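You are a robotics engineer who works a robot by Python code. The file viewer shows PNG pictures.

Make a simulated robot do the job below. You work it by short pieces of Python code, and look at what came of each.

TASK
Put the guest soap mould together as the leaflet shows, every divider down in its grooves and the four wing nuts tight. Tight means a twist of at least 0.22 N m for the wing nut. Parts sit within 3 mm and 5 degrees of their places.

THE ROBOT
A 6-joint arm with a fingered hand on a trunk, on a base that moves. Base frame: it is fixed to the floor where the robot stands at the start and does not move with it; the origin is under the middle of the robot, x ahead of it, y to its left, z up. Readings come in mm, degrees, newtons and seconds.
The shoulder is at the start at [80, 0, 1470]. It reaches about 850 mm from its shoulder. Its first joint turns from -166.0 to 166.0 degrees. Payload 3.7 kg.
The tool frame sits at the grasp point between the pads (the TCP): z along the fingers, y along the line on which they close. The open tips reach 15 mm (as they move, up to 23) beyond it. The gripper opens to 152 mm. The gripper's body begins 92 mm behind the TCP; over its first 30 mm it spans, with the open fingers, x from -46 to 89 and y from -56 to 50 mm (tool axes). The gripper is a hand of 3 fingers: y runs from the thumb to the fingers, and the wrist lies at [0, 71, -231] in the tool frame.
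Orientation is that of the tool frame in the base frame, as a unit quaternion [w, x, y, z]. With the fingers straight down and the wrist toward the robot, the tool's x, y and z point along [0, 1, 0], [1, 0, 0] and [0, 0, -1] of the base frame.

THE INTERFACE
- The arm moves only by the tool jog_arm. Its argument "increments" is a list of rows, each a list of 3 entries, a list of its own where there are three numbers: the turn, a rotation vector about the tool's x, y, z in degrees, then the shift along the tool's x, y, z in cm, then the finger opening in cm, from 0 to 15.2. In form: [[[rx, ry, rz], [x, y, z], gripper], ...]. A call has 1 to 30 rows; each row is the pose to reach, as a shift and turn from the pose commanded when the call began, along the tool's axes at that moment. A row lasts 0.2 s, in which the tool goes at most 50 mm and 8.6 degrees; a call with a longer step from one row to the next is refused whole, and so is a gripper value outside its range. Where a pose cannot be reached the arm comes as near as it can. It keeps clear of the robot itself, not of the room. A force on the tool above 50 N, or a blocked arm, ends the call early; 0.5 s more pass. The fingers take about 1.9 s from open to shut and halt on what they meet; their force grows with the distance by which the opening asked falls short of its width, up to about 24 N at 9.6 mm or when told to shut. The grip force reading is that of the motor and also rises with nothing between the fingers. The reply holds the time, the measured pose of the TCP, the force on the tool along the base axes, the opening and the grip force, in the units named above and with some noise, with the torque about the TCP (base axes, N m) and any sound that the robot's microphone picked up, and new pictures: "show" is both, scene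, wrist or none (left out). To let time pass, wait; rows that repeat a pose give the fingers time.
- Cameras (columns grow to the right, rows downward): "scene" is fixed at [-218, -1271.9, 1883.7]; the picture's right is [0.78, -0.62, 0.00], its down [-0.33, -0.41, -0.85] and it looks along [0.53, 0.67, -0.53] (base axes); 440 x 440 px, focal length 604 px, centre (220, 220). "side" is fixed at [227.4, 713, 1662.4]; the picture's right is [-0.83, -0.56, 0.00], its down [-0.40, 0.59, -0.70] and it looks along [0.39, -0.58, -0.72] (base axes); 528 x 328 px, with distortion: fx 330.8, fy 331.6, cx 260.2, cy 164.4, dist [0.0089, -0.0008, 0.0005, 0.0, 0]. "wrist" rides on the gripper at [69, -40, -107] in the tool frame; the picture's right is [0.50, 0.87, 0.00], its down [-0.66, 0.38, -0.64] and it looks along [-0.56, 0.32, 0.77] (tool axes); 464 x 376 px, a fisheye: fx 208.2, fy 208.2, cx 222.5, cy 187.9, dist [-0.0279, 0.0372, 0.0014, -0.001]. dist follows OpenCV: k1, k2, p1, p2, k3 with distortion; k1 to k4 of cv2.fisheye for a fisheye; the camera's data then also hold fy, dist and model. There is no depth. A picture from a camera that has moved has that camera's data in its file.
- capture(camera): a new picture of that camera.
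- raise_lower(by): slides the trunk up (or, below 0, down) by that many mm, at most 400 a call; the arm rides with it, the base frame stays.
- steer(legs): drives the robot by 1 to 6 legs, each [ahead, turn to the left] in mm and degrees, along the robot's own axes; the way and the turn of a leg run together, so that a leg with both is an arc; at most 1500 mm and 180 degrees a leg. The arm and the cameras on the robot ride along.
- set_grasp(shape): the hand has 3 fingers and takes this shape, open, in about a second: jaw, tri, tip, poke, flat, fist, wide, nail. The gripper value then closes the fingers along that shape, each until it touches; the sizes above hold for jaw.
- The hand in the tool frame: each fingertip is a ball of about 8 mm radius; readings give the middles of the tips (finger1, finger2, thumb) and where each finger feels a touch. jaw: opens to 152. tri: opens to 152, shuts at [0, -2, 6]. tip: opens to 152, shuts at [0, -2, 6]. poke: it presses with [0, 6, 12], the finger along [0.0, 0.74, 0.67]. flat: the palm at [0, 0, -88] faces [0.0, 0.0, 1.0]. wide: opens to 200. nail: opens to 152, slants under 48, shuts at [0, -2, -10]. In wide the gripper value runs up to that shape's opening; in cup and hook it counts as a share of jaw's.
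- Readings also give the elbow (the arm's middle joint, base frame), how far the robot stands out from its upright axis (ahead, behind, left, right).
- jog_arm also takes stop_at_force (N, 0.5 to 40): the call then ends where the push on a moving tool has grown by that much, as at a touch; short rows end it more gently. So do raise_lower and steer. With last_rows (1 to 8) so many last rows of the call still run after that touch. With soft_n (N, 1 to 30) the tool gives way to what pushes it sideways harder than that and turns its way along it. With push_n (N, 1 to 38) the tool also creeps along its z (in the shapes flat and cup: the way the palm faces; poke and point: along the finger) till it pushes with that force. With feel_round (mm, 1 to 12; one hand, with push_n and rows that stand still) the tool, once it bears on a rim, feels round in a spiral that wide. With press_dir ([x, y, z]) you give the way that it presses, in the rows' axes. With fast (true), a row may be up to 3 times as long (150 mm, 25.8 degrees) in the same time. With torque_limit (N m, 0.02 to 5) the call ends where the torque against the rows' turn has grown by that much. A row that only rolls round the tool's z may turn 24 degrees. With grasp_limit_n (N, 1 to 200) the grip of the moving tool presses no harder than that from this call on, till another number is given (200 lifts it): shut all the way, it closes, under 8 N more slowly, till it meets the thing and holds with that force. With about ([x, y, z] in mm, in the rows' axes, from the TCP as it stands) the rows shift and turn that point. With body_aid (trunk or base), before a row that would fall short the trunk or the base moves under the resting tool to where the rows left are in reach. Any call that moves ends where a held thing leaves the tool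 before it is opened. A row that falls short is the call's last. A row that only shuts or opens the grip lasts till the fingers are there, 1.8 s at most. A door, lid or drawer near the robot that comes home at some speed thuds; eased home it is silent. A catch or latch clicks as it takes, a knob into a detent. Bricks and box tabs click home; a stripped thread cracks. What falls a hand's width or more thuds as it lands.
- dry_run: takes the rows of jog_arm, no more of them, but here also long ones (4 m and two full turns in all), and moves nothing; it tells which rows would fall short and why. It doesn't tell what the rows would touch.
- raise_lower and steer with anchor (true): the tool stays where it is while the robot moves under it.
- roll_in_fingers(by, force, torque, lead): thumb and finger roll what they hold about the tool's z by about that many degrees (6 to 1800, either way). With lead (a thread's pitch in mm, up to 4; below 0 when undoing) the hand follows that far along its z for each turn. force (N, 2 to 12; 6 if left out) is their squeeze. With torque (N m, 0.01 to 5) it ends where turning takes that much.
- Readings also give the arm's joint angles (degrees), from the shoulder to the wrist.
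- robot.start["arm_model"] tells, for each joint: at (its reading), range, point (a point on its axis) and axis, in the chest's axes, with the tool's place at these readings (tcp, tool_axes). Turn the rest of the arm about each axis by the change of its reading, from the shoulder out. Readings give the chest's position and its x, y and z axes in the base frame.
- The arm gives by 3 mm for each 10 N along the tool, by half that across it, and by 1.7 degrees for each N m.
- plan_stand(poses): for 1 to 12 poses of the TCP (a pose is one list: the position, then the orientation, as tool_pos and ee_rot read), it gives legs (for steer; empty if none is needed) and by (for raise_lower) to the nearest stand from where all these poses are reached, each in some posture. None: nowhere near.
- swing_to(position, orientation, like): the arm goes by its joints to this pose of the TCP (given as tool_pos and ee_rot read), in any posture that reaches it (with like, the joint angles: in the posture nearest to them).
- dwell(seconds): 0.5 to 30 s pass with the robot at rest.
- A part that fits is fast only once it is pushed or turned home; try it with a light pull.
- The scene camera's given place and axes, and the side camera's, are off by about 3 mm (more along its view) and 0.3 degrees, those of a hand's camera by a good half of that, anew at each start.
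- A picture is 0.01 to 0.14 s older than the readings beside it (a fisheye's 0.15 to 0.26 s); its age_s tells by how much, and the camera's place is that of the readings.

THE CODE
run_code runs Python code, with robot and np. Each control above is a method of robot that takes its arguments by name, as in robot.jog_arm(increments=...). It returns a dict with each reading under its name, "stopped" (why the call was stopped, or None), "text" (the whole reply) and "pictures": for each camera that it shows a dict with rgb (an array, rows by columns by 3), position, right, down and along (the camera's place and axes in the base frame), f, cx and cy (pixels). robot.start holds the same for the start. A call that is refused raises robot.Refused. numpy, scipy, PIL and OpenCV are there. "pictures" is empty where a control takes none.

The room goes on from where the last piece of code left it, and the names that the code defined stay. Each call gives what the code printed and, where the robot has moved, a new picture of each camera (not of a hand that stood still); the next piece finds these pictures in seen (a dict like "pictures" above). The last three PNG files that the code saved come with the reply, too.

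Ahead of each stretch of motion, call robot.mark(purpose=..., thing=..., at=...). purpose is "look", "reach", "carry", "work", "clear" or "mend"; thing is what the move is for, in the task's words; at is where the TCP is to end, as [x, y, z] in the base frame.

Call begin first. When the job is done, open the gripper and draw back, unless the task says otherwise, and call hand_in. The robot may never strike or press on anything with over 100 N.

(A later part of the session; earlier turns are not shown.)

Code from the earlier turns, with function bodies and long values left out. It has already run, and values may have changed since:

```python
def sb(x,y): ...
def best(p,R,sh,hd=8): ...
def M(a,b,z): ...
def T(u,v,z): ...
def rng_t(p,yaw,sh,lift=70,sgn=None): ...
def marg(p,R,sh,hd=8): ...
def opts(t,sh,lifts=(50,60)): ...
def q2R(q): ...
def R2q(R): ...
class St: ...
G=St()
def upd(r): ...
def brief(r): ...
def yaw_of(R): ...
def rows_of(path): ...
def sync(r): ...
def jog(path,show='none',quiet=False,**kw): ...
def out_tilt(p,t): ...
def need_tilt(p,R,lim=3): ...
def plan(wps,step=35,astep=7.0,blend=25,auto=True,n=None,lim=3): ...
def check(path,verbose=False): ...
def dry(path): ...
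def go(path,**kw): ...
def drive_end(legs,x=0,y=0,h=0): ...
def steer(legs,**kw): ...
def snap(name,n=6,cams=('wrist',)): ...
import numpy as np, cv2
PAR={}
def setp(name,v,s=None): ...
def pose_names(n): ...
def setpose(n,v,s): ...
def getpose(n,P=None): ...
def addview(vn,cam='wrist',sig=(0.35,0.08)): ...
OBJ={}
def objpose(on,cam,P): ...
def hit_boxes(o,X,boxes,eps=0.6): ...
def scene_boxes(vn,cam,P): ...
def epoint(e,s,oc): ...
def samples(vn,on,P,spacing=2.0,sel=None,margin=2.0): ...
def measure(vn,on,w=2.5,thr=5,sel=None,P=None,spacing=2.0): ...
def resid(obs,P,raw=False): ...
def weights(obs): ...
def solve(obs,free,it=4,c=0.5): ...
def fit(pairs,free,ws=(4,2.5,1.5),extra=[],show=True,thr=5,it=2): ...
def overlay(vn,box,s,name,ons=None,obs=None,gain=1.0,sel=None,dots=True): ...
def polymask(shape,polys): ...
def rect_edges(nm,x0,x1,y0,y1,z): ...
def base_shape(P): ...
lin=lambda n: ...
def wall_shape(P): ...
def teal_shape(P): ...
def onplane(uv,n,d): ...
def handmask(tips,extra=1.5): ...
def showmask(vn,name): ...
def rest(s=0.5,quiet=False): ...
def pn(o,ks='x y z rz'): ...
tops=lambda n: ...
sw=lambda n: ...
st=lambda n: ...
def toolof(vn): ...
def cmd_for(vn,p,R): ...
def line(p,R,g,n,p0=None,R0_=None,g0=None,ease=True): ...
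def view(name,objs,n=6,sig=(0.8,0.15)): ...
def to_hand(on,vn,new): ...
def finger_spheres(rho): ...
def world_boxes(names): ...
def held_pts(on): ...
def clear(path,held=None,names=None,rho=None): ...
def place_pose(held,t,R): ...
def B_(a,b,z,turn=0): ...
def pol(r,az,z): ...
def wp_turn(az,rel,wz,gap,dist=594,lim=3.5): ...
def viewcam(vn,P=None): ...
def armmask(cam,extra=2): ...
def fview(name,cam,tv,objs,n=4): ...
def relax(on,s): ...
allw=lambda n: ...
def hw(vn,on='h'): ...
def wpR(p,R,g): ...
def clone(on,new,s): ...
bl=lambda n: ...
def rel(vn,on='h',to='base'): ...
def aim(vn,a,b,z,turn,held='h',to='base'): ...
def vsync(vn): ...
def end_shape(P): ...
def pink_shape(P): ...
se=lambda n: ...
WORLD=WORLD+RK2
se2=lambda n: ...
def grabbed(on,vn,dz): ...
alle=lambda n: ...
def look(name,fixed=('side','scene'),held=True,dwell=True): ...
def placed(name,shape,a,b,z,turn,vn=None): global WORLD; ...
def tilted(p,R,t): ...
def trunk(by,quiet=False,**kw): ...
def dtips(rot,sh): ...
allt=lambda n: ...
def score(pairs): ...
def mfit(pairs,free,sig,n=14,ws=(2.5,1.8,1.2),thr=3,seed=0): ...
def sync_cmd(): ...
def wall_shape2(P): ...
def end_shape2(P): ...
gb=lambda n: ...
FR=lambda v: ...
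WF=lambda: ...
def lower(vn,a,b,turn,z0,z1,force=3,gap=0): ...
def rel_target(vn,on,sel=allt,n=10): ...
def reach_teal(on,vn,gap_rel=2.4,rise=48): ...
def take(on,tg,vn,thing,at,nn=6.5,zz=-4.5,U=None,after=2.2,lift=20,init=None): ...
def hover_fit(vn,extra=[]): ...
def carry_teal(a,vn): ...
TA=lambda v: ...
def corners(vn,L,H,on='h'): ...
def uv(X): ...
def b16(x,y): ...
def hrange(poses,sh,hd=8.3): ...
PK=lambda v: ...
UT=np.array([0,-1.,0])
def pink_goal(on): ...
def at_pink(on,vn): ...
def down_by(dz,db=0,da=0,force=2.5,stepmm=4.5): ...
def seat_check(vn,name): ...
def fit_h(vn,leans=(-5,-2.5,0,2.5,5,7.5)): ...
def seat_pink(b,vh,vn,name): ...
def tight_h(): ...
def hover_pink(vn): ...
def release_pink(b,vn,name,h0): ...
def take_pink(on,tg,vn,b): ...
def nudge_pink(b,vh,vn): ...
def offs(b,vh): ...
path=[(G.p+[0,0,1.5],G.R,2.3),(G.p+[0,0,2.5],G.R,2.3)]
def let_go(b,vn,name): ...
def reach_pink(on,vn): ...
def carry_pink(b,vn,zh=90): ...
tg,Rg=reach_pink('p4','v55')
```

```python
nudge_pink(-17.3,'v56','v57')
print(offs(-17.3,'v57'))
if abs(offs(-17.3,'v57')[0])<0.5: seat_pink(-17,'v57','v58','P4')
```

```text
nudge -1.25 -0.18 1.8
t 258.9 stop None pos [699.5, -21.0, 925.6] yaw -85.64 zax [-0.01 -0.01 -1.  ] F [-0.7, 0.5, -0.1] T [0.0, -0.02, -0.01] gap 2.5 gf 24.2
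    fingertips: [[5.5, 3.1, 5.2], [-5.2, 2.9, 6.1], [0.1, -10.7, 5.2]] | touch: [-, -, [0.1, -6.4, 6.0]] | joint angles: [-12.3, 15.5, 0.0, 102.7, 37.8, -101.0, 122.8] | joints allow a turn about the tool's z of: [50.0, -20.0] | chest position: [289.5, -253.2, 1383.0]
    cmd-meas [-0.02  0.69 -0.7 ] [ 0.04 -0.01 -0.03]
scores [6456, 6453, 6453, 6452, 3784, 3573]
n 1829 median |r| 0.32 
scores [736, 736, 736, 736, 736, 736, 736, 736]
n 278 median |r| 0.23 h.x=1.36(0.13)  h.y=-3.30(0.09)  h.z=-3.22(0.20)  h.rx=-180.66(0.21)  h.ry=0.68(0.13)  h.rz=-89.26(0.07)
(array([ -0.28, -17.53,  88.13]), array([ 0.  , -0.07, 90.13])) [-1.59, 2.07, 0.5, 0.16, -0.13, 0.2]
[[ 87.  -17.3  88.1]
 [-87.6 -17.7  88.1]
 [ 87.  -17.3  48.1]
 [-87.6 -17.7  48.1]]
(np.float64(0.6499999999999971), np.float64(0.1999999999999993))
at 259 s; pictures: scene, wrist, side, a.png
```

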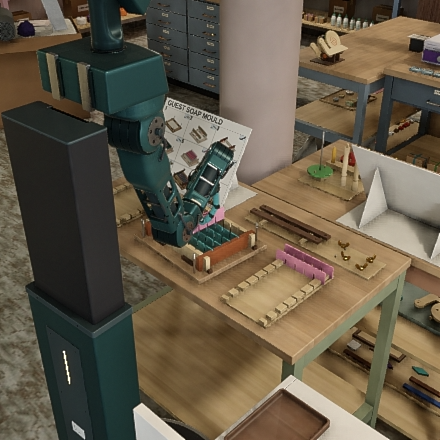

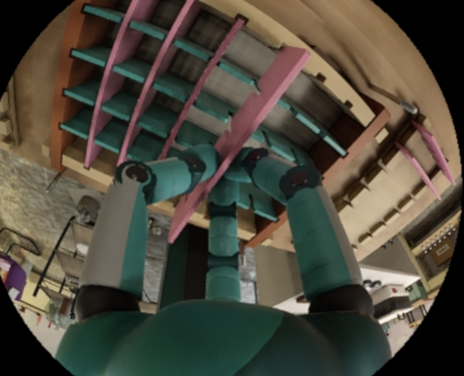

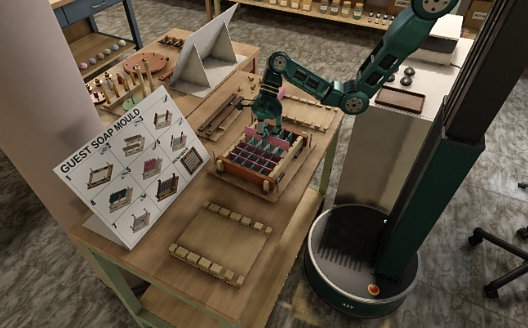

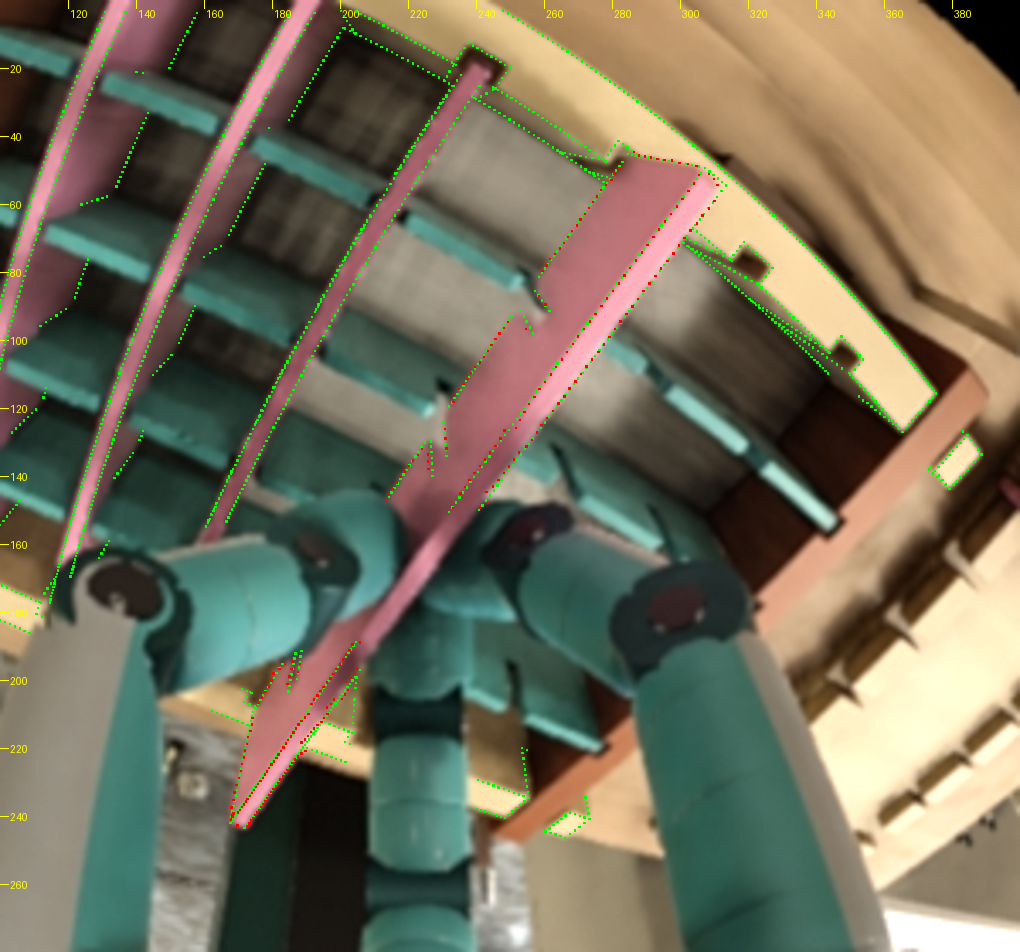

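```python
seat_pink(-17,'v57','v58','P4')
```

```text
da,db 0.65 0.5
22:T3/h 18:T3/h 14:T3/h 10:T3/h 6:T3/h 2:T3/h
t 261.0 stop None pos [700.8, -20.9, 900.6] yaw -85.64 zax [-0.01 -0.01 -1.  ] F [0.3, 0.3, 0.2] T [0.03, 0.01, -0.04] gap 2.5 gf 24.3
    fingertips: [[5.5, 3.1, 5.2], [-5.2, 2.9, 6.1], [0.1, -10.7, 5.2]] | touch: [-, -, [0.1, -6.1, 5.9]] | joint angles: [-12.3, 14.3, 0.0, 98.6, 37.3, -96.7, 119.5] | joints allow a turn about the tool's z of: [50.0, -30.0] | chest position: [289.5, -253.2, 1383.0]
    cmd-meas [-0.7   1.13 -1.38] [ 0.15 -0.12 -0.03]
went down 25.2
scores [691, 691, 691, 691, 691, 691, 691, 691]
n 234 median |r| 0.13 h.x=1.30(0.12)  h.y=-3.31(0.07)  h.z=-3.23(0.13)  h.rx=-180.69(0.20)  h.ry=0.28(0.13)  h.rz=-89.08(0.07)
moved in hand [-0.06 -0.01 -0.01 -0.03 -0.39  0.17] F [0.3, 0.3, 0.2]
1:T3/h 2:T2/h
t 261.9 stop None pos [701.3, -21.1, 902.0] yaw -85.64 zax [-0.01 -0.01 -1.  ] F [0.6, 0.2, 0.1] T [-0.02, -0.01, 0.0] gap 9.7 gf 0.1
    fingertips: [[8.8, 4.9, 4.6], [-7.7, 5.3, 5.7], [-0.5, -16.4, 5.7]] | joint angles: [-12.3, 14.4, 0.0, 99.1, 37.3, -97.2, 119.8] | joints allow a turn about the tool's z of: [50.0, -30.0] | chest position: [289.5, -253.2, 1383.0]
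    cmd-meas [-1.2   1.33  0.22] [ 0.15 -0.12 -0.03]
scores [5850, 5848, 5609, 3071]
n 1639 median |r| 0.32
at 262 s; pictures: scene, wrist, side, c.png, a.png, b.png
```

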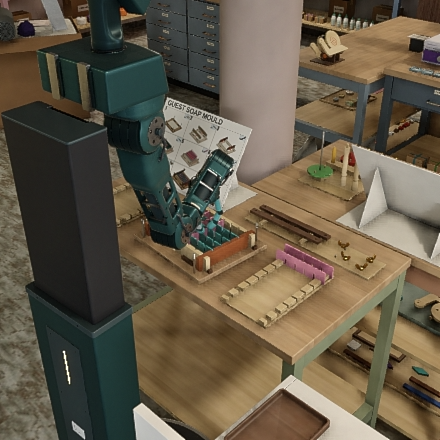

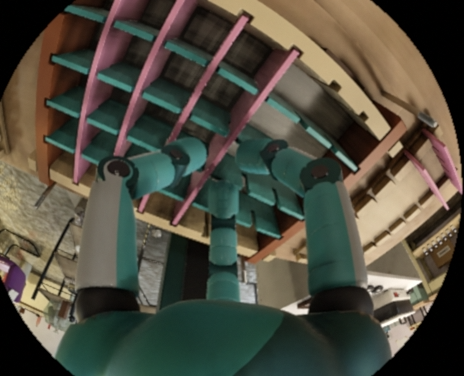

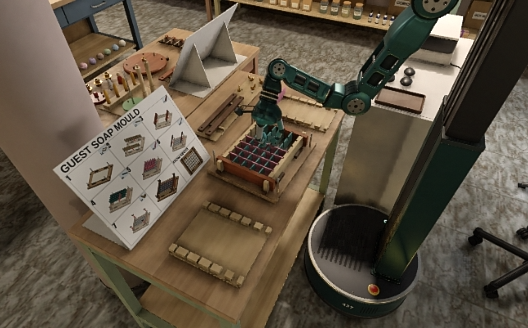

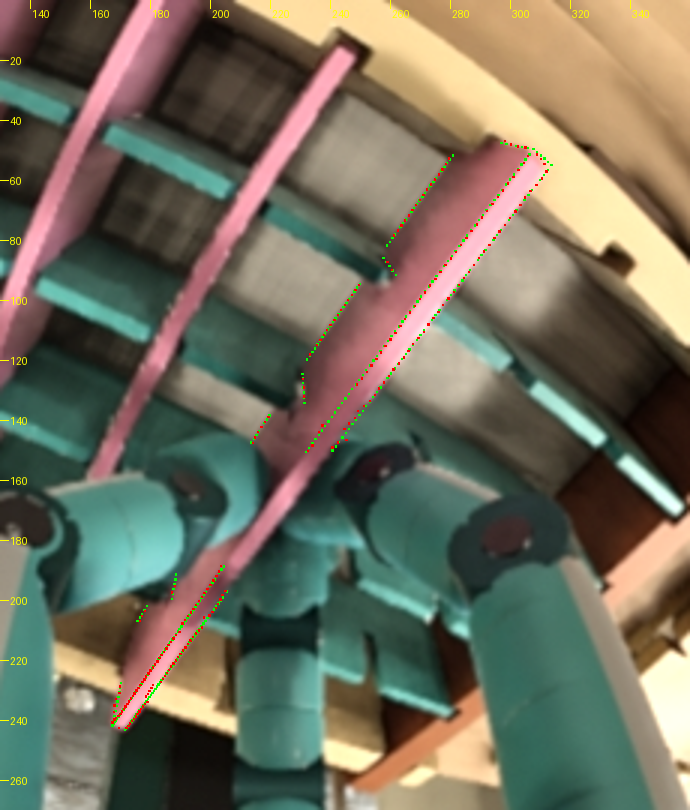

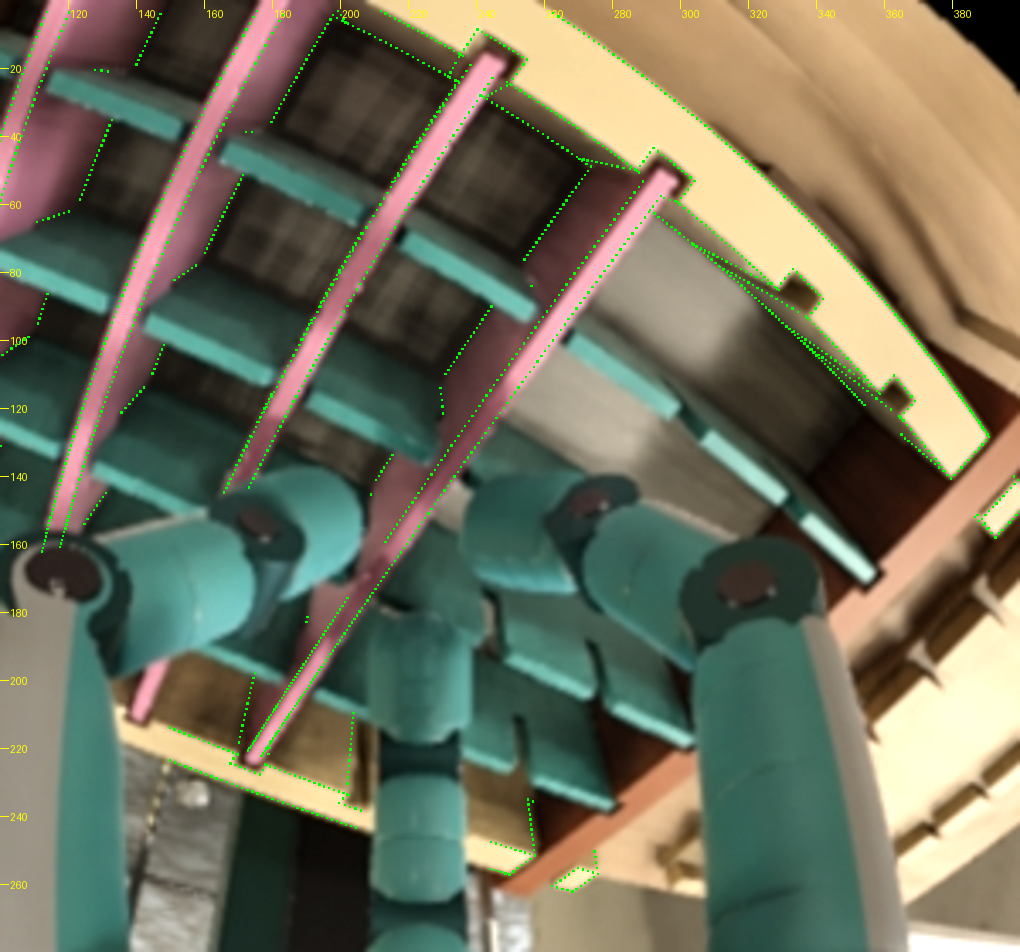

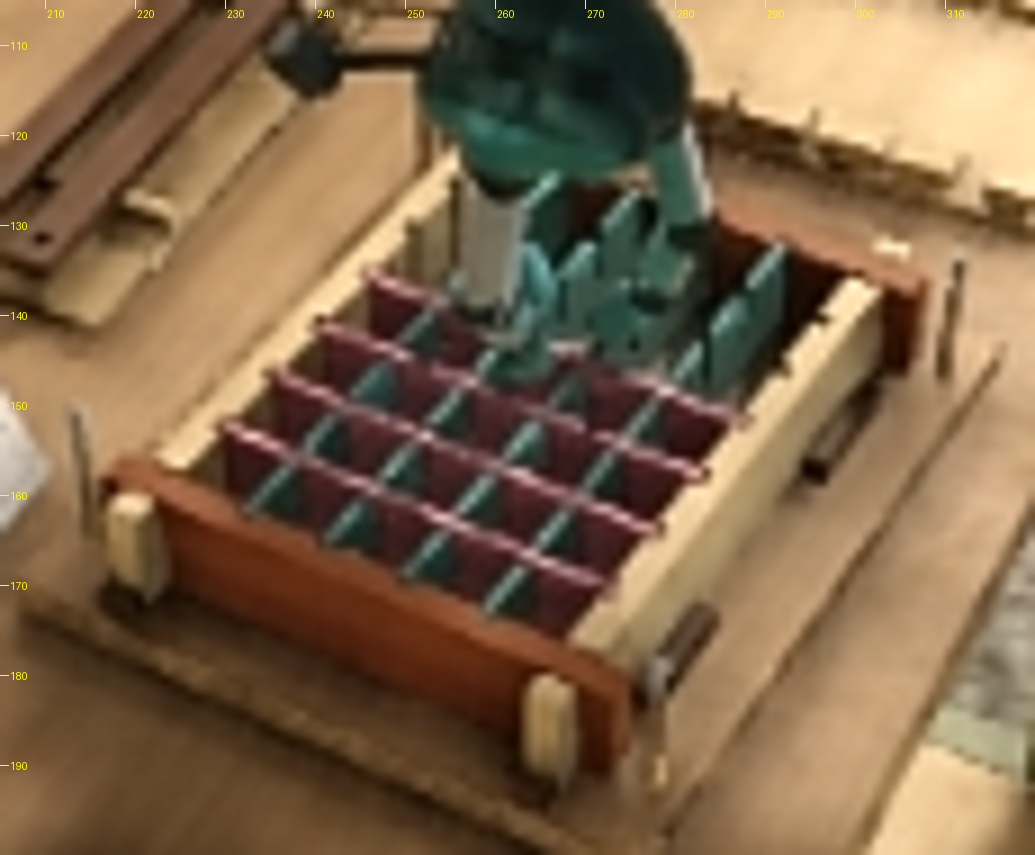

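```python
def carry_pink(b,vn,zh=90,a0=-0.7):
    pp,pR=place_pose('h',*B_(a0,b-0.8,zh-0.6,90)); z=pp[2]+31
    path=plan([(np.r_[G.p[:2],G.p[2]+26],-172.4,0),(np.r_[0.85*G.p[:2]+0.15*pp[:2],z],-160,0),wpR(pp+[0,-4,27],pR,0),wpR(pp,pR,0)],blend=18)
    clear(path,'h'); m=check(path); print('tilt',G.maxtilt); assert m>1
    r=go(path); assert not r['stopped']; hover_pink(vn)
tg,Rg=reach_pink('p5','v59')
assert abs(tg@UT-6.5)<3 and abs(tg[0])<3
take_pink('p5',tg,'v59h',-51)
carry_pink(-51,'v60'); print(offs(-51.3,'v60'))
```

```text
8:T2/h 24:T2/h 34:T2/h 37:eR/h 35:eR/h 35:eR/h 34:eR/h 37:eR/h 42:wF/h 54:p5/h 49:p5/h 48:p5/h 42:p5/h 21:p5/h 4:p5/h 3:p6/h
rows 16 min margin 9.7
t 267.6 stop None pos [829.3, -306.2, 865.8] yaw -172.30 zax [-0. -0. -1.] F [0.1, 0.0, -0.1] T [0.0, 0.02, 0.02] gap 25.6 gf 0.0
    fingertips: [[17.9, 9.5, 5.6], [-18.0, 10.1, 5.8], [0.3, -20.5, 5.7]] | joint angles: [22.7, 17.7, 0.0, 85.9, 13.3, -65.8, 159.6] | joints allow a turn about the tool's z of: [10.0, -150.0] | chest position: [289.4, -253.3, 1383.0]
    cmd-meas [-0.74  0.26  0.6 ] [ 0.01 -0.16 -0.1 ]
scores [1054, 1054, 1054, 1053, 1053, 1053, 1053, 1053, 1053, 975]
n 298 median |r| 0.13 g.x=-0.24(0.11)  g.y=-4.95(0.10)  g.z=-3.93(0.28)  g.rx=180.17(0.22)  g.ry=0.57(0.14)  g.rz=-89.74(0.06)
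part in tool: n 4.95 along -0.24 z -3.93 (array([ 834.56, -303.8 ,  869.32]), array([ 0.29, -0.48,  7.56])) [-179.83    0.57  -89.74]
shift [-0.24  1.85 -1.13]
t 270.0 stop None pos [829.8, -305.8, 867.0] yaw -172.30 zax [-0.  0. -1.] F [0.2, 0.0, 0.1] T [-0.01, -0.03, -0.02] gap 3.3 gf 23.7
    fingertips: [[5.1, 2.8, 5.7], [-6.2, 2.8, 4.5], [0.5, -11.7, 6.1]] | touch: [[3.5, 0.1, 6.1], -, [-0.2, -5.9, 5.7]] | joint angles: [22.5, 17.8, 0.0, 86.0, 13.2, -66.0, 159.8] | joints allow a turn about the tool's z of: [10.0, -150.0] | chest position: [289.4, -253.3, 1383.0]
    cmd-meas [-0.73  0.17  0.53] [-0.08 -0.09 -0.1 ]
t 271.6 stop None pos [829.5, -304.3, 897.9] yaw -172.30 zax [-0. -0. -1.] F [0.5, 0.9, -0.6] T [0.02, -0.04, -0.01] gap 3.3 gf 23.8
    fingertips: [[5.1, 2.8, 5.7], [-6.2, 2.8, 4.5], [0.5, -11.7, 6.1]] | touch: [-, -, [0.5, -5.6, 6.4]] | joint angles: [22.5, 18.6, 0.0, 91.8, 12.6, -72.4, 161.4] | joints allow a turn about the tool's z of: [0.0, -100.0] | chest position: [289.5, -253.3, 1383.0]
    cmd-meas [-0.43 -1.33  1.63] [ 0.01 -0.16 -0.1 ]
[(710, -0.3), (709, -0.3), (709, -0.3), (709, -0.3), (709, -0.4), (709, -0.4), (709, -0.4), (709, -0.4), (560, 8.3), (559, 8.3), (556, 5.5), (549, 4.7)]
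n 254 median |r| 0.18 h.x=0.57(0.12)  h.y=-3.45(0.10)  h.z=-3.31(0.25)  h.rx=-179.14(0.23)  h.ry=-0.35(0.13)  h.rz=-89.86(0.07)
31:p6/h 40:p6/p 51:p6/p 53:eR/p 42:eR/p 35:eR/p 34:eR/p 33:eR/p 32:eR/p 31:eR/p 16:stud/p 17:stud/p 30:wF/p 15:wF/p 3:wN/p
rows 15 min margin 8.3
tilt 0
t 275.0 stop None pos [704.5, -56.3, 927.3] yaw -86.45 zax [ 0.02  0.   -1.  ] F [0.4, -0.2, -1.1] T [0.03, 0.01, 0.0] gap 3.3 gf 24.1
    fingertips: [[5.1, 2.8, 5.7], [-5.0, 2.6, 5.1], [0.5, -11.7, 6.1]] | touch: [-, -, [0.4, -6.1, 5.5]] | joint angles: [-6.9, 12.9, 0.0, 106.5, 39.6, -102.8, 119.4] | joints allow a turn about the tool's z of: [50.0, -20.0] | chest position: [289.5, -253.4, 1383.0]
    cmd-meas [-1.7   2.31 -0.6 ] [0.15 0.07 0.27]
scores [7540, 7537, 7537, 7537, 7537, 4420]
n 2011 median |r| 0.32 
scores [881, 881, 881, 881, 881, 881, 881, 881]
n 268 median |r| 0.21 h.x=1.02(0.13)  h.y=-3.44(0.09)  h.z=-3.62(0.20)  h.rx=-178.61(0.21)  h.ry=-0.05(0.13)  h.rz=-89.78(0.06)
(array([  1.17, -51.45,  89.41]), array([ 0.43, -0.24, 89.76])) [-0.45, 1.06, 1.21, 0.0, -0.02, 0.15]
[[ 88.5 -51.8  88.8]
 [-86.1 -51.1  90.1]
 [ 88.2 -51.6  48.8]
 [-86.4 -50.9  50.1]]
(np.float64(-0.5499999999999986), np.float64(0.05000000000000426))
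at 276 s; pictures: scene, wrist, side, b.png, a.png
```

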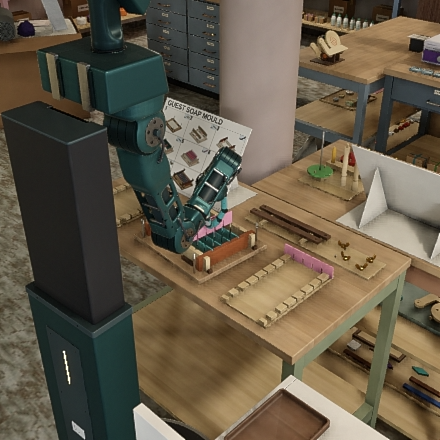

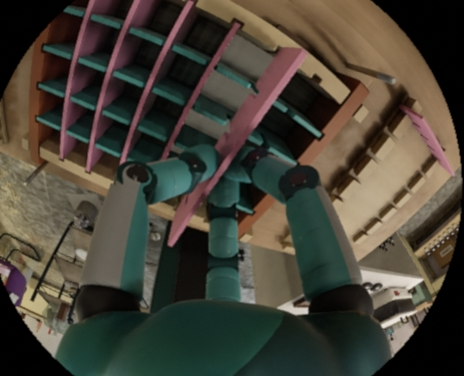

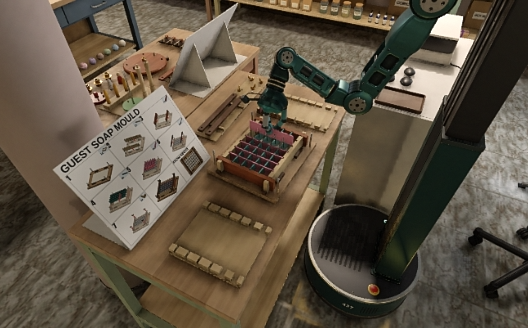

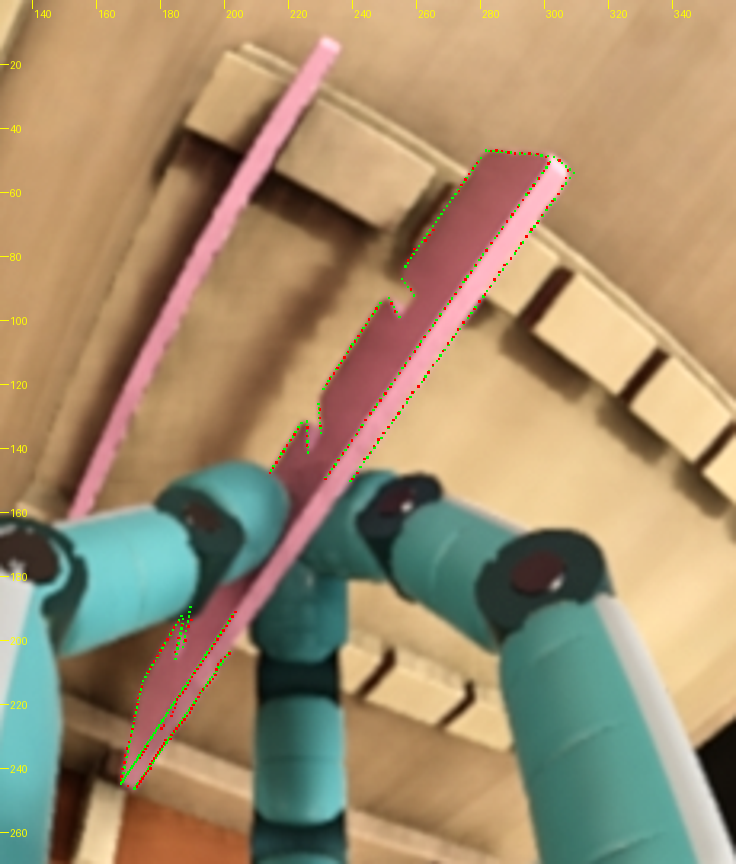

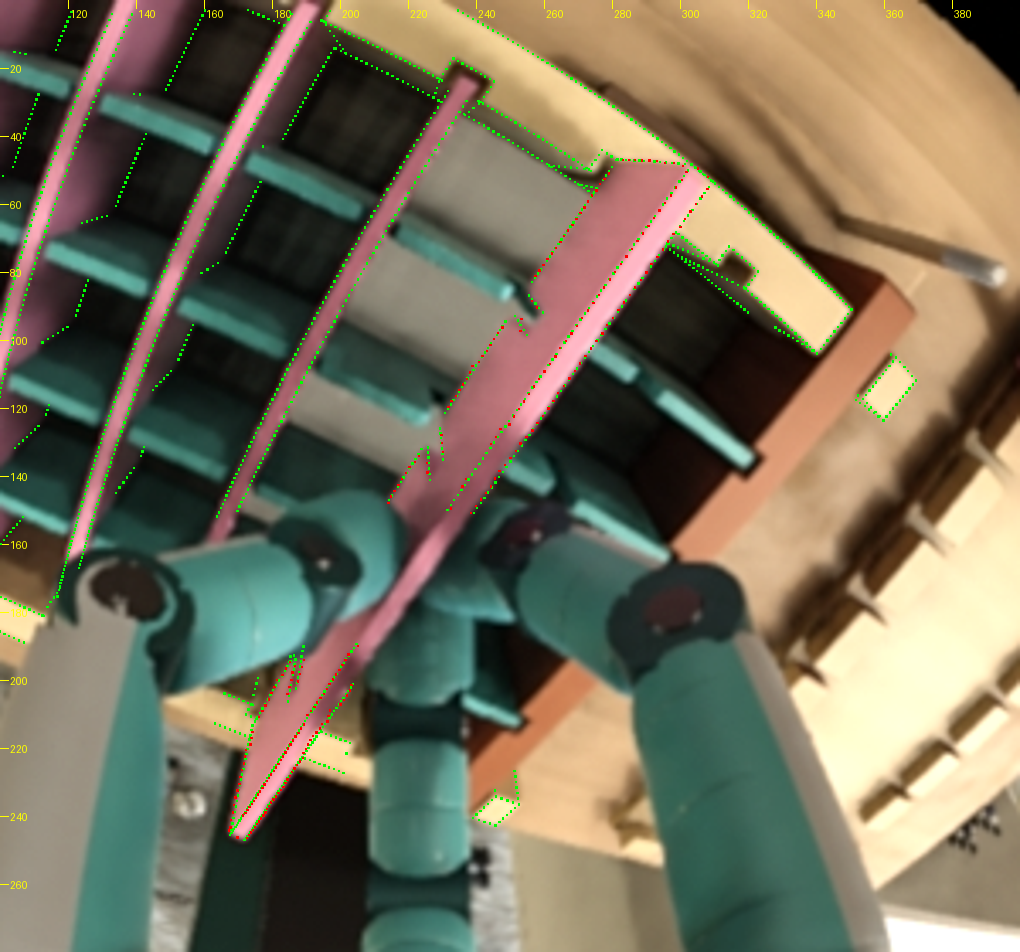

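```python
t,R=getpose('base'); d=R@np.array([-0.3,0,0.])
r=jog([(G.p+d+[0,0,-1.8],G.R,0)],stop_at_force=3); hover_pink('v61')
print(offs(-51.3,'v61'))
if abs(offs(-51.3,'v61')[0])<0.7: seat_pink(-51.3,'v61','v62','P5')
```

```text
t 276.1 stop None pos [702.6, -53.6, 924.4] yaw -86.56 zax [ 0.02  0.01 -1.  ] F [-0.5, -0.5, -0.4] T [0.0, 0.0, 0.0] gap 3.3 gf 24.2
    fingertips: [[5.1, 2.8, 5.7], [-5.0, 2.6, 5.1], [0.5, -11.7, 6.1]] | touch: [-, -, [0.7, -6.9, 6.8]] | joint angles: [-7.0, 12.7, 0.0, 106.5, 39.6, -102.6, 119.3] | joints allow a turn about the tool's z of: [50.0, -20.0] | chest position: [289.5, -253.2, 1383.0]
    cmd-meas [-0.1  -0.41  0.5 ] [0.03 0.07 0.38]
scores [6924, 6924, 6924, 6924, 6923, 4024]
n 2007 median |r| 0.33 
scores [840, 840, 840, 840, 840, 840, 840, 840]
n 271 median |r| 0.24 h.x=1.21(0.14)  h.y=-3.47(0.09)  h.z=-3.68(0.20)  h.rx=-178.52(0.22)  h.ry=-0.06(0.13)  h.rz=-89.72(0.07)
(array([  0.67, -50.83,  88.38]), array([ 0.51, -0.25, 89.68])) [-0.63, 1.09, 1.01, 0.08, -0.09, 0.16]
[[ 88.  -51.3  87.6]
 [-86.6 -50.3  89.2]
 [ 87.6 -51.1  47.6]
 [-87.  -50.2  49.2]]
(np.float64(0.05000000000000282), np.float64(-0.5749999999999957))
da,db 0.05 -0.57
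22:T3/h 18:T3/h 14:T3/h 10:T3/h 6:T3/h 2:T3/h
t 278.2 stop None pos [703.8, -55.0, 898.5] yaw -86.56 zax [ 0.02  0.01 -1.  ] F [-0.6, -0.2, 1.3] T [-0.01, -0.03, 0.01] gap 3.3 gf 24.0
    fingertips: [[5.1, 2.8, 5.7], [-5.0, 2.6, 5.1], [0.5, -11.7, 6.1]] | touch: [-, -, [0.3, -6.0, 5.9]] | joint angles: [-6.8, 11.3, 0.0, 102.5, 39.0, -98.5, 115.8] | joints allow a turn about the tool's z of: [50.0, -30.0] | chest position: [289.5, -253.2, 1383.0]
    cmd-meas [-1.26  0.42  0.88] [0.03 0.07 0.38]
went down 25.9
scores [757, 757, 757, 757, 757, 757, 757, 757]
n 228 median |r| 0.15 h.x=1.03(0.12)  h.y=-3.50(0.07)  h.z=-3.66(0.13)  h.rx=-178.44(0.21)  h.ry=-0.39(0.12)  h.rz=-89.70(0.07)
moved in hand [-0.17 -0.03  0.01  0.08 -0.32  0.02] F [-0.6, -0.2, 1.3]
1:T3/h 2:T3/h
t 279.0 stop None pos [704.7, -54.9, 900.6] yaw -86.56 zax [ 0.02  0.01 -1.  ] F [-0.7, 0.1, -0.7] T [0.0, -0.03, 0.01] gap 8.8 gf 0.1
    fingertips: [[8.2, 5.1, 5.4], [-8.4, 5.1, 5.0], [0.4, -15.8, 7.0]] | joint angles: [-6.9, 11.4, 0.0, 103.1, 39.0, -99.0, 116.2] | joints allow a turn about the tool's z of: [50.0, -20.0] | chest position: [289.5, -253.2, 1383.0]
    cmd-meas [-2.16  0.32  1.78] [0.03 0.07 0.38]
scores [5284, 5284, 4666, 2748]
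n 1488 median |r| 0.27
at 280 s; pictures: scene, wrist, side, c.png, a.png, b.png
```

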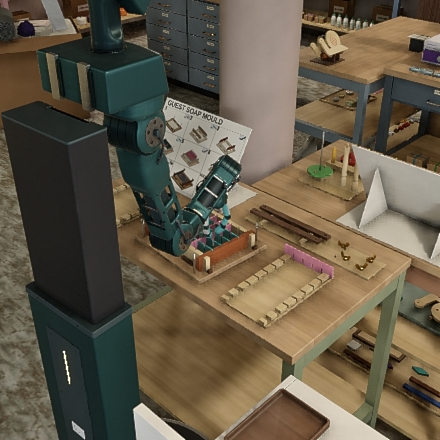

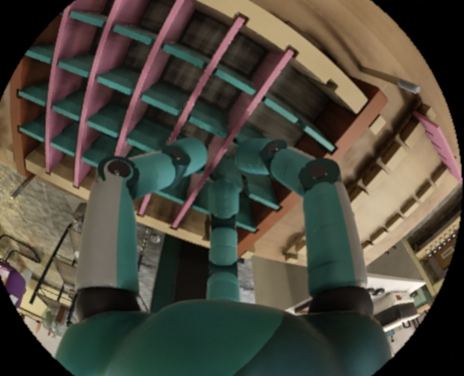

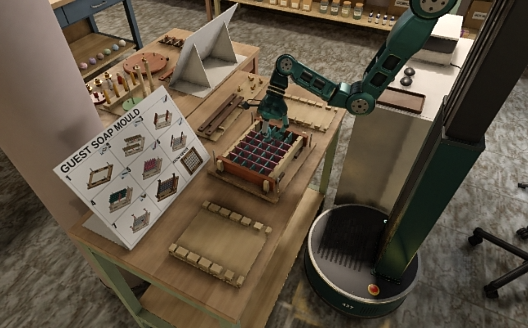

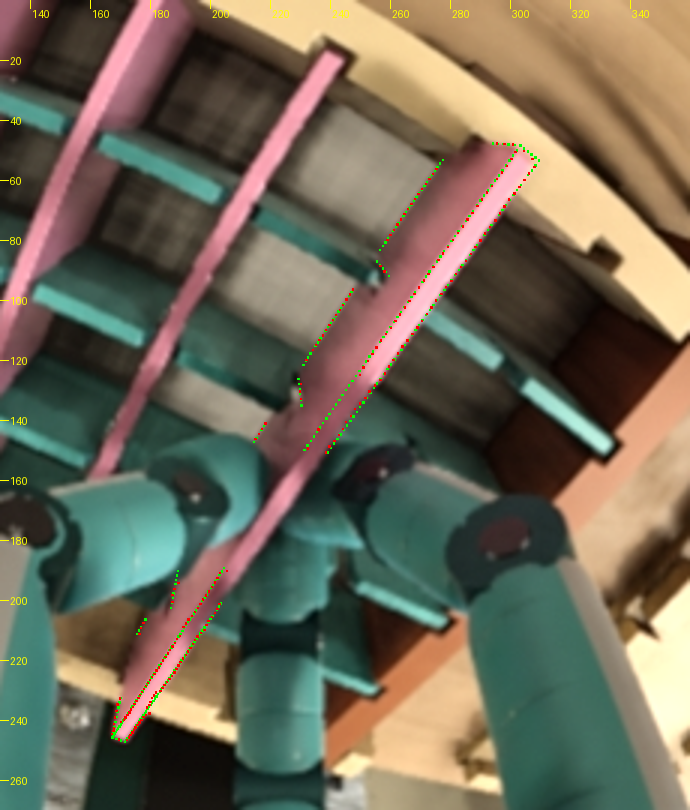

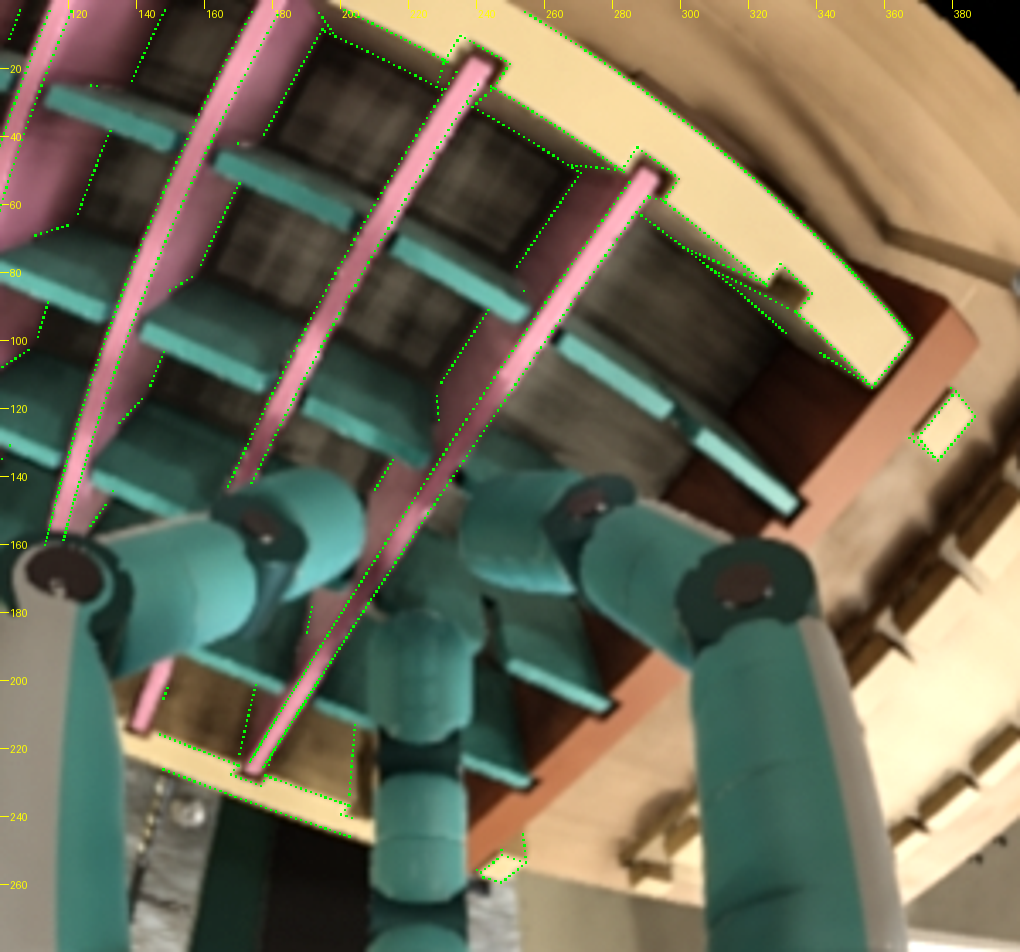

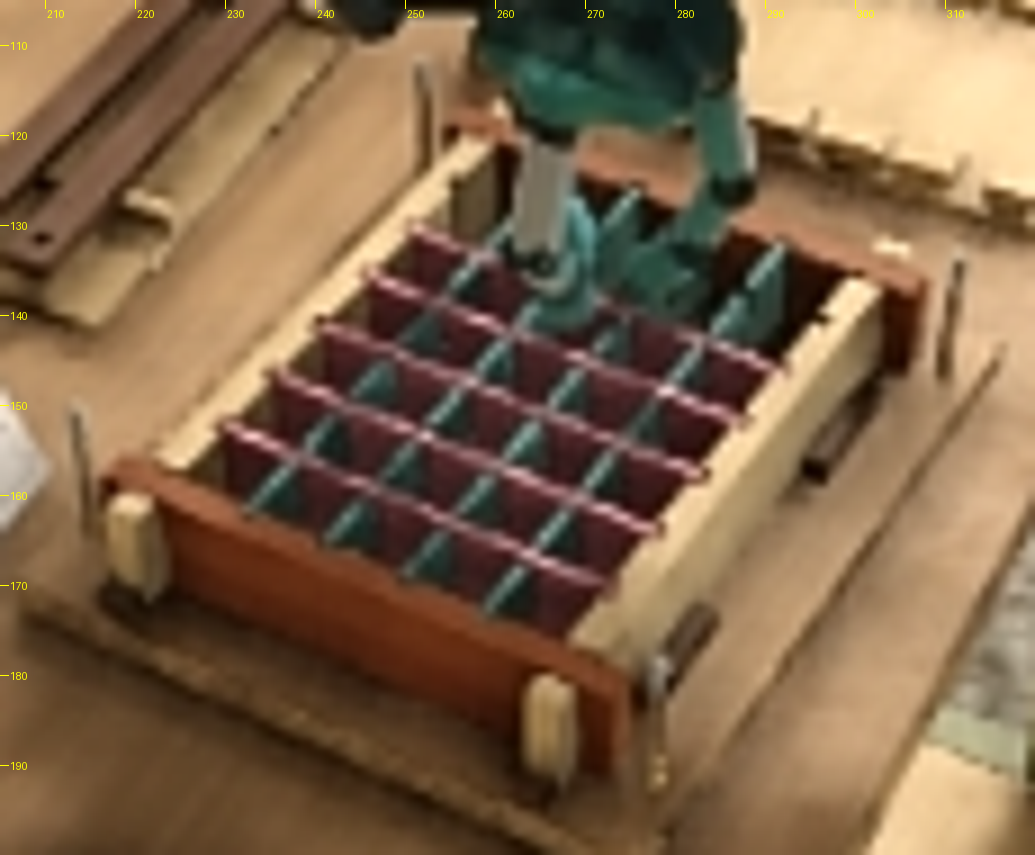

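```python
tg,Rg=reach_pink('p6','v63')
assert abs(tg@UT-6.5)<3 and abs(tg[0])<3
take_pink('p6',tg,'v63h',-85)
carry_pink(-85,'v64',zh=89.5,a0=-1.0); print(offs(-85.3,'v64'))
```

```text
8:T3/h 24:T3/h 34:T2/h 36:eR/h 35:eR/h 35:eR/h 36:wF/h 39:wF/h 50:wF/h 57:p6/h 52:p6/h 49:p6/h 42:p6/h 20:p6/h 4:p6/h 3:p6/h
rows 16 min margin 9.8
t 284.8 stop None pos [866.7, -300.8, 867.0] yaw -172.54 zax [-0. -0. -1.] F [-0.1, -0.6, -0.6] T [0.0, 0.03, -0.01] gap 24.6 gf 0.0
    fingertips: [[18.4, 9.9, 6.3], [-18.1, 10.1, 5.6], [0.3, -20.7, 5.7]] | joint angles: [20.9, 24.1, 0.0, 76.0, 12.2, -61.9, 161.0] | joints allow a turn about the tool's z of: [0.0, -100.0] | chest position: [289.5, -253.3, 1383.0]
    cmd-meas [-0.44 -0.11 -0.6 ] [ 0.09 -0.08  0.14]
scores [1001, 1001, 1001, 1001, 1000, 1000, 1000, 1000, 1000, 975]
n 296 median |r| 0.15 g.x=-0.14(0.11)  g.y=-5.72(0.09)  g.z=-2.79(0.27)  g.rx=180.16(0.22)  g.ry=0.63(0.13)  g.rz=-90.13(0.06)
part in tool: n 5.72 along -0.14 z -2.79 (array([ 872.41, -299.75,  868.4 ]), array([ 0.26, -0.64,  7.48])) [-179.84    0.63  -90.13]
shift [-0.14  1.08  0.01]
t 287.2 stop None pos [868.1, -300.5, 866.1] yaw -172.54 zax [ 0. -0. -1.] F [1.6, -0.2, -0.4] T [0.0, -0.01, -0.02] gap 3.3 gf 24.4
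    fingertips: [[4.4, 3.3, 4.6], [-5.4, 3.1, 4.2], [0.0, -11.2, 5.3]] | touch: [[2.4, -0.4, 5.0], -, [-0.5, -5.6, 6.0]] | joint angles: [20.8, 24.3, 0.0, 75.8, 12.1, -61.9, 161.2] | joints allow a turn about the tool's z of: [0.0, -100.0] | chest position: [289.6, -253.3, 1383.0]
    cmd-meas [-0.56 -0.1   0.29] [0.   0.   0.14]
t 288.8 stop None pos [868.7, -301.7, 898.6] yaw -172.54 zax [ 0. -0. -1.] F [1.1, -0.6, -0.3] T [-0.01, 0.04, 0.02] gap 3.3 gf 24.8
    fingertips: [[4.4, 3.3, 4.6], [-5.4, 3.1, 4.2], [0.0, -11.2, 5.3]] | touch: [[2.3, 0.1, 4.0], -, [0.7, -6.5, 7.0]] | joint angles: [20.9, 24.9, 0.0, 81.5, 11.6, -68.1, 162.5] | joints allow a turn about the tool's z of: [0.0, -110.0] | chest position: [289.5, -253.3, 1383.0]
    cmd-meas [-1.16  1.1  -0.21] [0.08 0.09 0.14]
[(723, -0.1), (723, -0.1), (723, -0.1), (723, -0.1), (723, -0.1), (723, -0.1), (723, -0.1), (721, -0.1), (586, 9.0), (586, 9.0), (561, 4.2), (551, 6.7)]
n 271 median |r| 0.20 h.x=0.11(0.13)  h.y=-3.34(0.11)  h.z=-3.62(0.28)  h.rx=-178.88(0.25)  h.ry=-0.09(0.13)  h.rz=-90.11(0.07)
42:table/p 62:table/p 58:wF/p 48:wF/p 45:wF/p 40:eR/p 35:eR/p 33:eR/p 32:eR/p 31:eR/p 31:eR/p 17:stud/p 21:stud/p 15:wF/p 3:wF/p
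rows 15 min margin 5.6
tilt 0
t 292.3 stop None pos [705.9, -88.0, 926.0] yaw -86.68 zax [ 0.01  0.   -1.  ] F [0.6, 0.3, -0.3] T [0.01, -0.01, 0.0] gap 3.3 gf 23.6
    fingertips: [[4.4, 3.3, 4.6], [-5.4, 3.1, 4.2], [0.0, -11.2, 5.3]] | touch: [-, -, [-0.1, -6.3, 5.7]] | joint angles: [-1.6, 11.8, 0.0, 108.1, 41.3, -106.1, 116.2] | joints allow a turn about the tool's z of: [60.0, -10.0] | chest position: [289.5, -253.3, 1383.0]
    cmd-meas [-0.76  0.19 -0.08] [-0.09 -0.32  0.24]
scores [7341, 7341, 7341, 7341, 7341, 7334]
n 1955 median |r| 0.34 
scores [999, 999, 999, 999, 998, 998, 998, 998]
n 273 median |r| 0.19 h.x=0.31(0.13)  h.y=-3.33(0.08)  h.z=-3.85(0.19)  h.rx=-178.83(0.20)  h.ry=0.48(0.12)  h.rz=-90.12(0.06)
(array([  0.51, -85.15,  89.03]), array([ 0.38, -0.61, 89.88])) [-0.03, 0.89, -0.43, 0.01, 0.03, 0.08]
[[ 87.8 -85.3  88.4]
 [-86.8 -85.   89.6]
 [ 87.5 -84.9  48.4]
 [-87.1 -84.5  49.6]]
(np.float64(0.14999999999999714), np.float64(-0.3749999999999858))
at 293 s; pictures: scene, wrist, side, b.png, a.png
```

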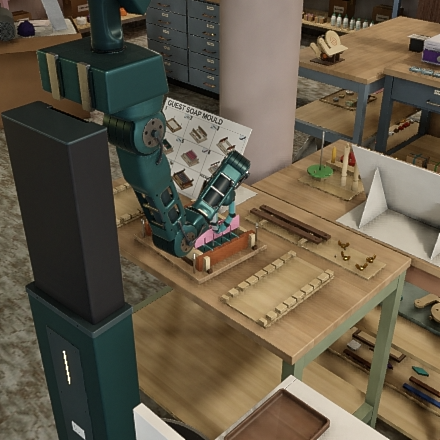

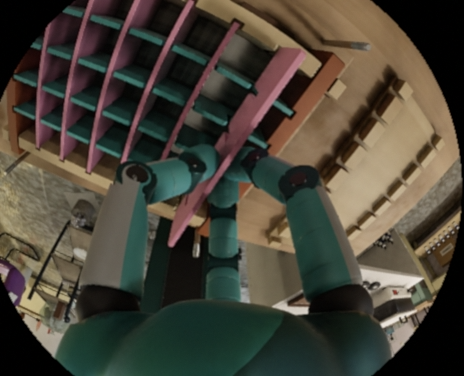

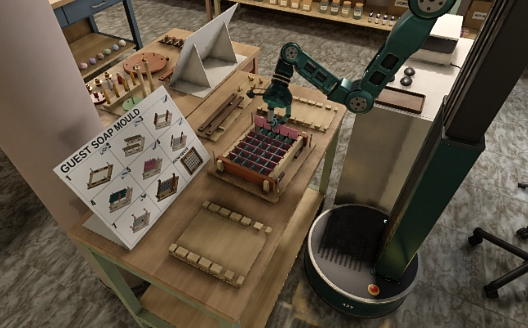

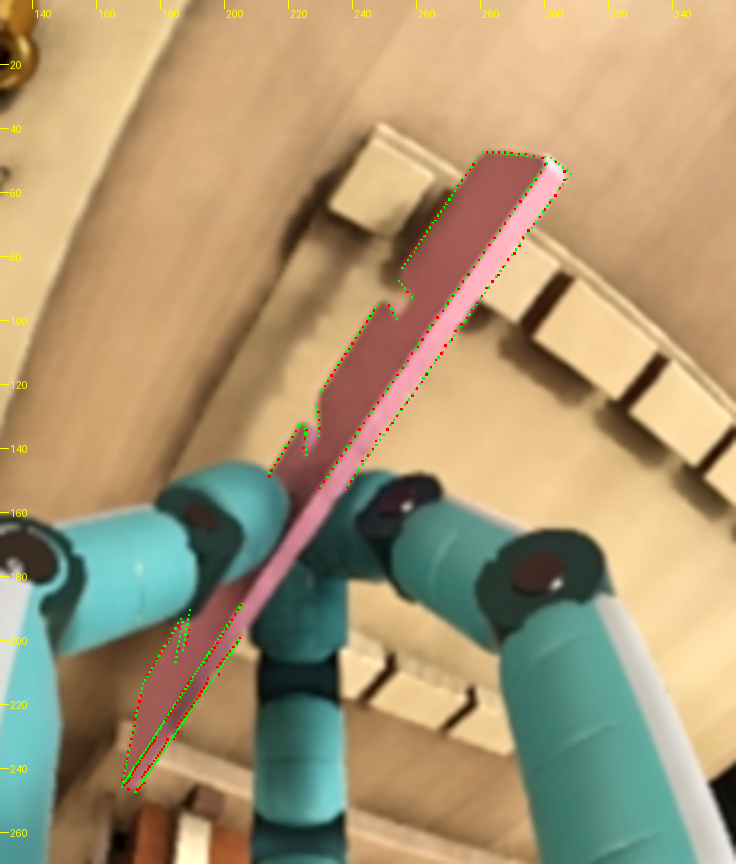

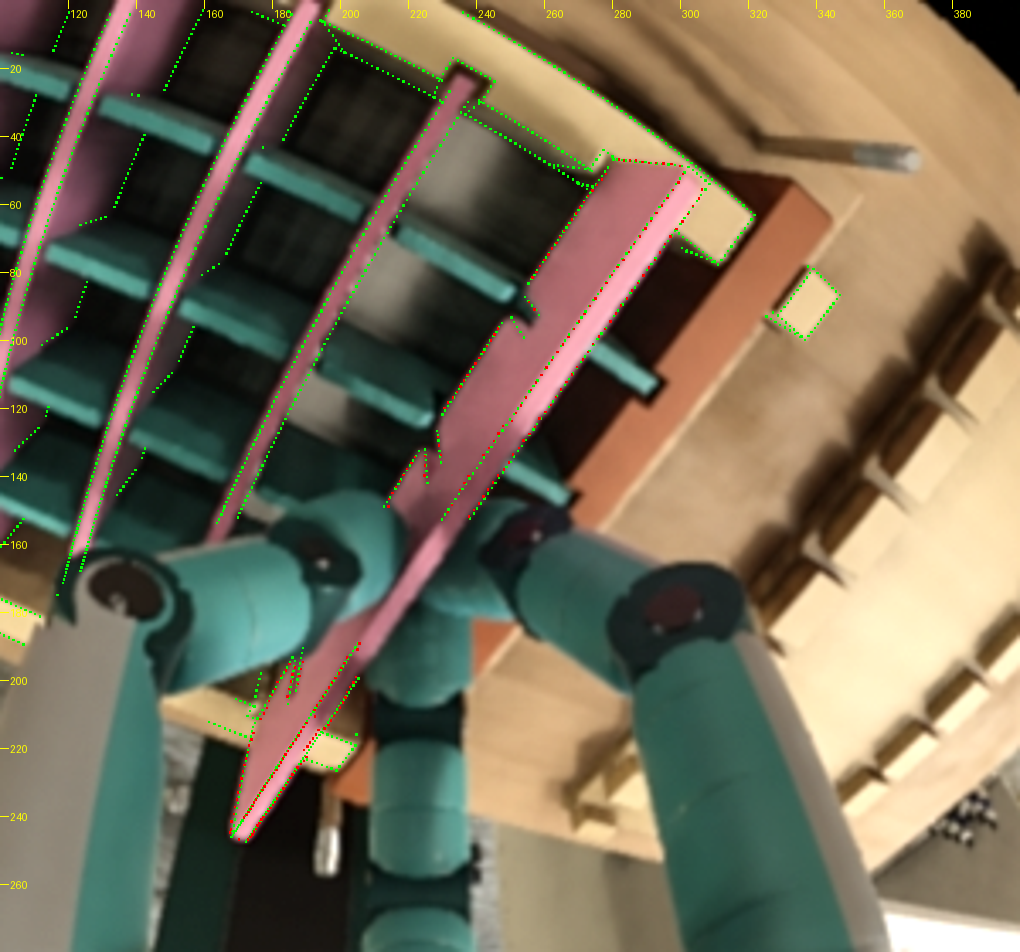

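```python
seat_pink(-85.3,'v64','v65','P6')
```

```text
da,db 0.15 -0.37
23:T3/h 19:T3/h 14:T3/h 10:T3/h 6:T3/h 3:T3/h
t 294.3 stop None pos [706.8, -88.3, 900.4] yaw -86.68 zax [ 0.01  0.   -1.  ] F [0.1, -0.8, -0.3] T [0.01, 0.03, 0.0] gap 3.3 gf 24.0
    fingertips: [[4.4, 3.3, 4.6], [-5.4, 3.1, 4.2], [0.0, -11.2, 5.3]] | touch: [-, -, [0.5, -6.2, 6.2]] | joint angles: [-1.6, 10.4, 0.0, 104.1, 40.4, -102.0, 112.6] | joints allow a turn about the tool's z of: [60.0, -20.0] | chest position: [289.5, -253.2, 1383.0]
    cmd-meas [-1.64  0.11 -0.43] [-0.09 -0.44  0.24]
went down 25.9
scores [792, 792, 792, 792, 792, 792, 792, 792]
n 231 median |r| 0.16 h.x=0.35(0.13)  h.y=-3.39(0.07)  h.z=-3.85(0.14)  h.rx=-178.79(0.20)  h.ry=0.19(0.13)  h.rz=-89.93(0.07)
moved in hand [ 0.05 -0.07 -0.    0.04 -0.29  0.19] F [0.1, -0.8, -0.3]
1:T3/h 2:T3/h
t 295.2 stop None pos [706.3, -87.0, 902.7] yaw -86.68 zax [ 0.01  0.   -1.  ] F [1.1, -0.3, -0.2] T [-0.03, -0.02, -0.02] gap 12.1 gf 0.0
    fingertips: [[8.6, 4.4, 4.9], [-9.3, 5.3, 5.4], [-0.3, -16.5, 6.0]] | joint angles: [-1.6, 10.5, 0.0, 104.5, 40.5, -102.4, 112.9] | joints allow a turn about the tool's z of: [60.0, -20.0] | chest position: [289.5, -253.2, 1383.0]
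    cmd-meas [-1.14 -1.19  0.27] [-0.09 -0.44  0.24]
scores [4536, 4536, 3500, 3106]
n 1269 median |r| 0.37
at 296 s; pictures: scene, wrist, side, c.png, a.png, b.png
```

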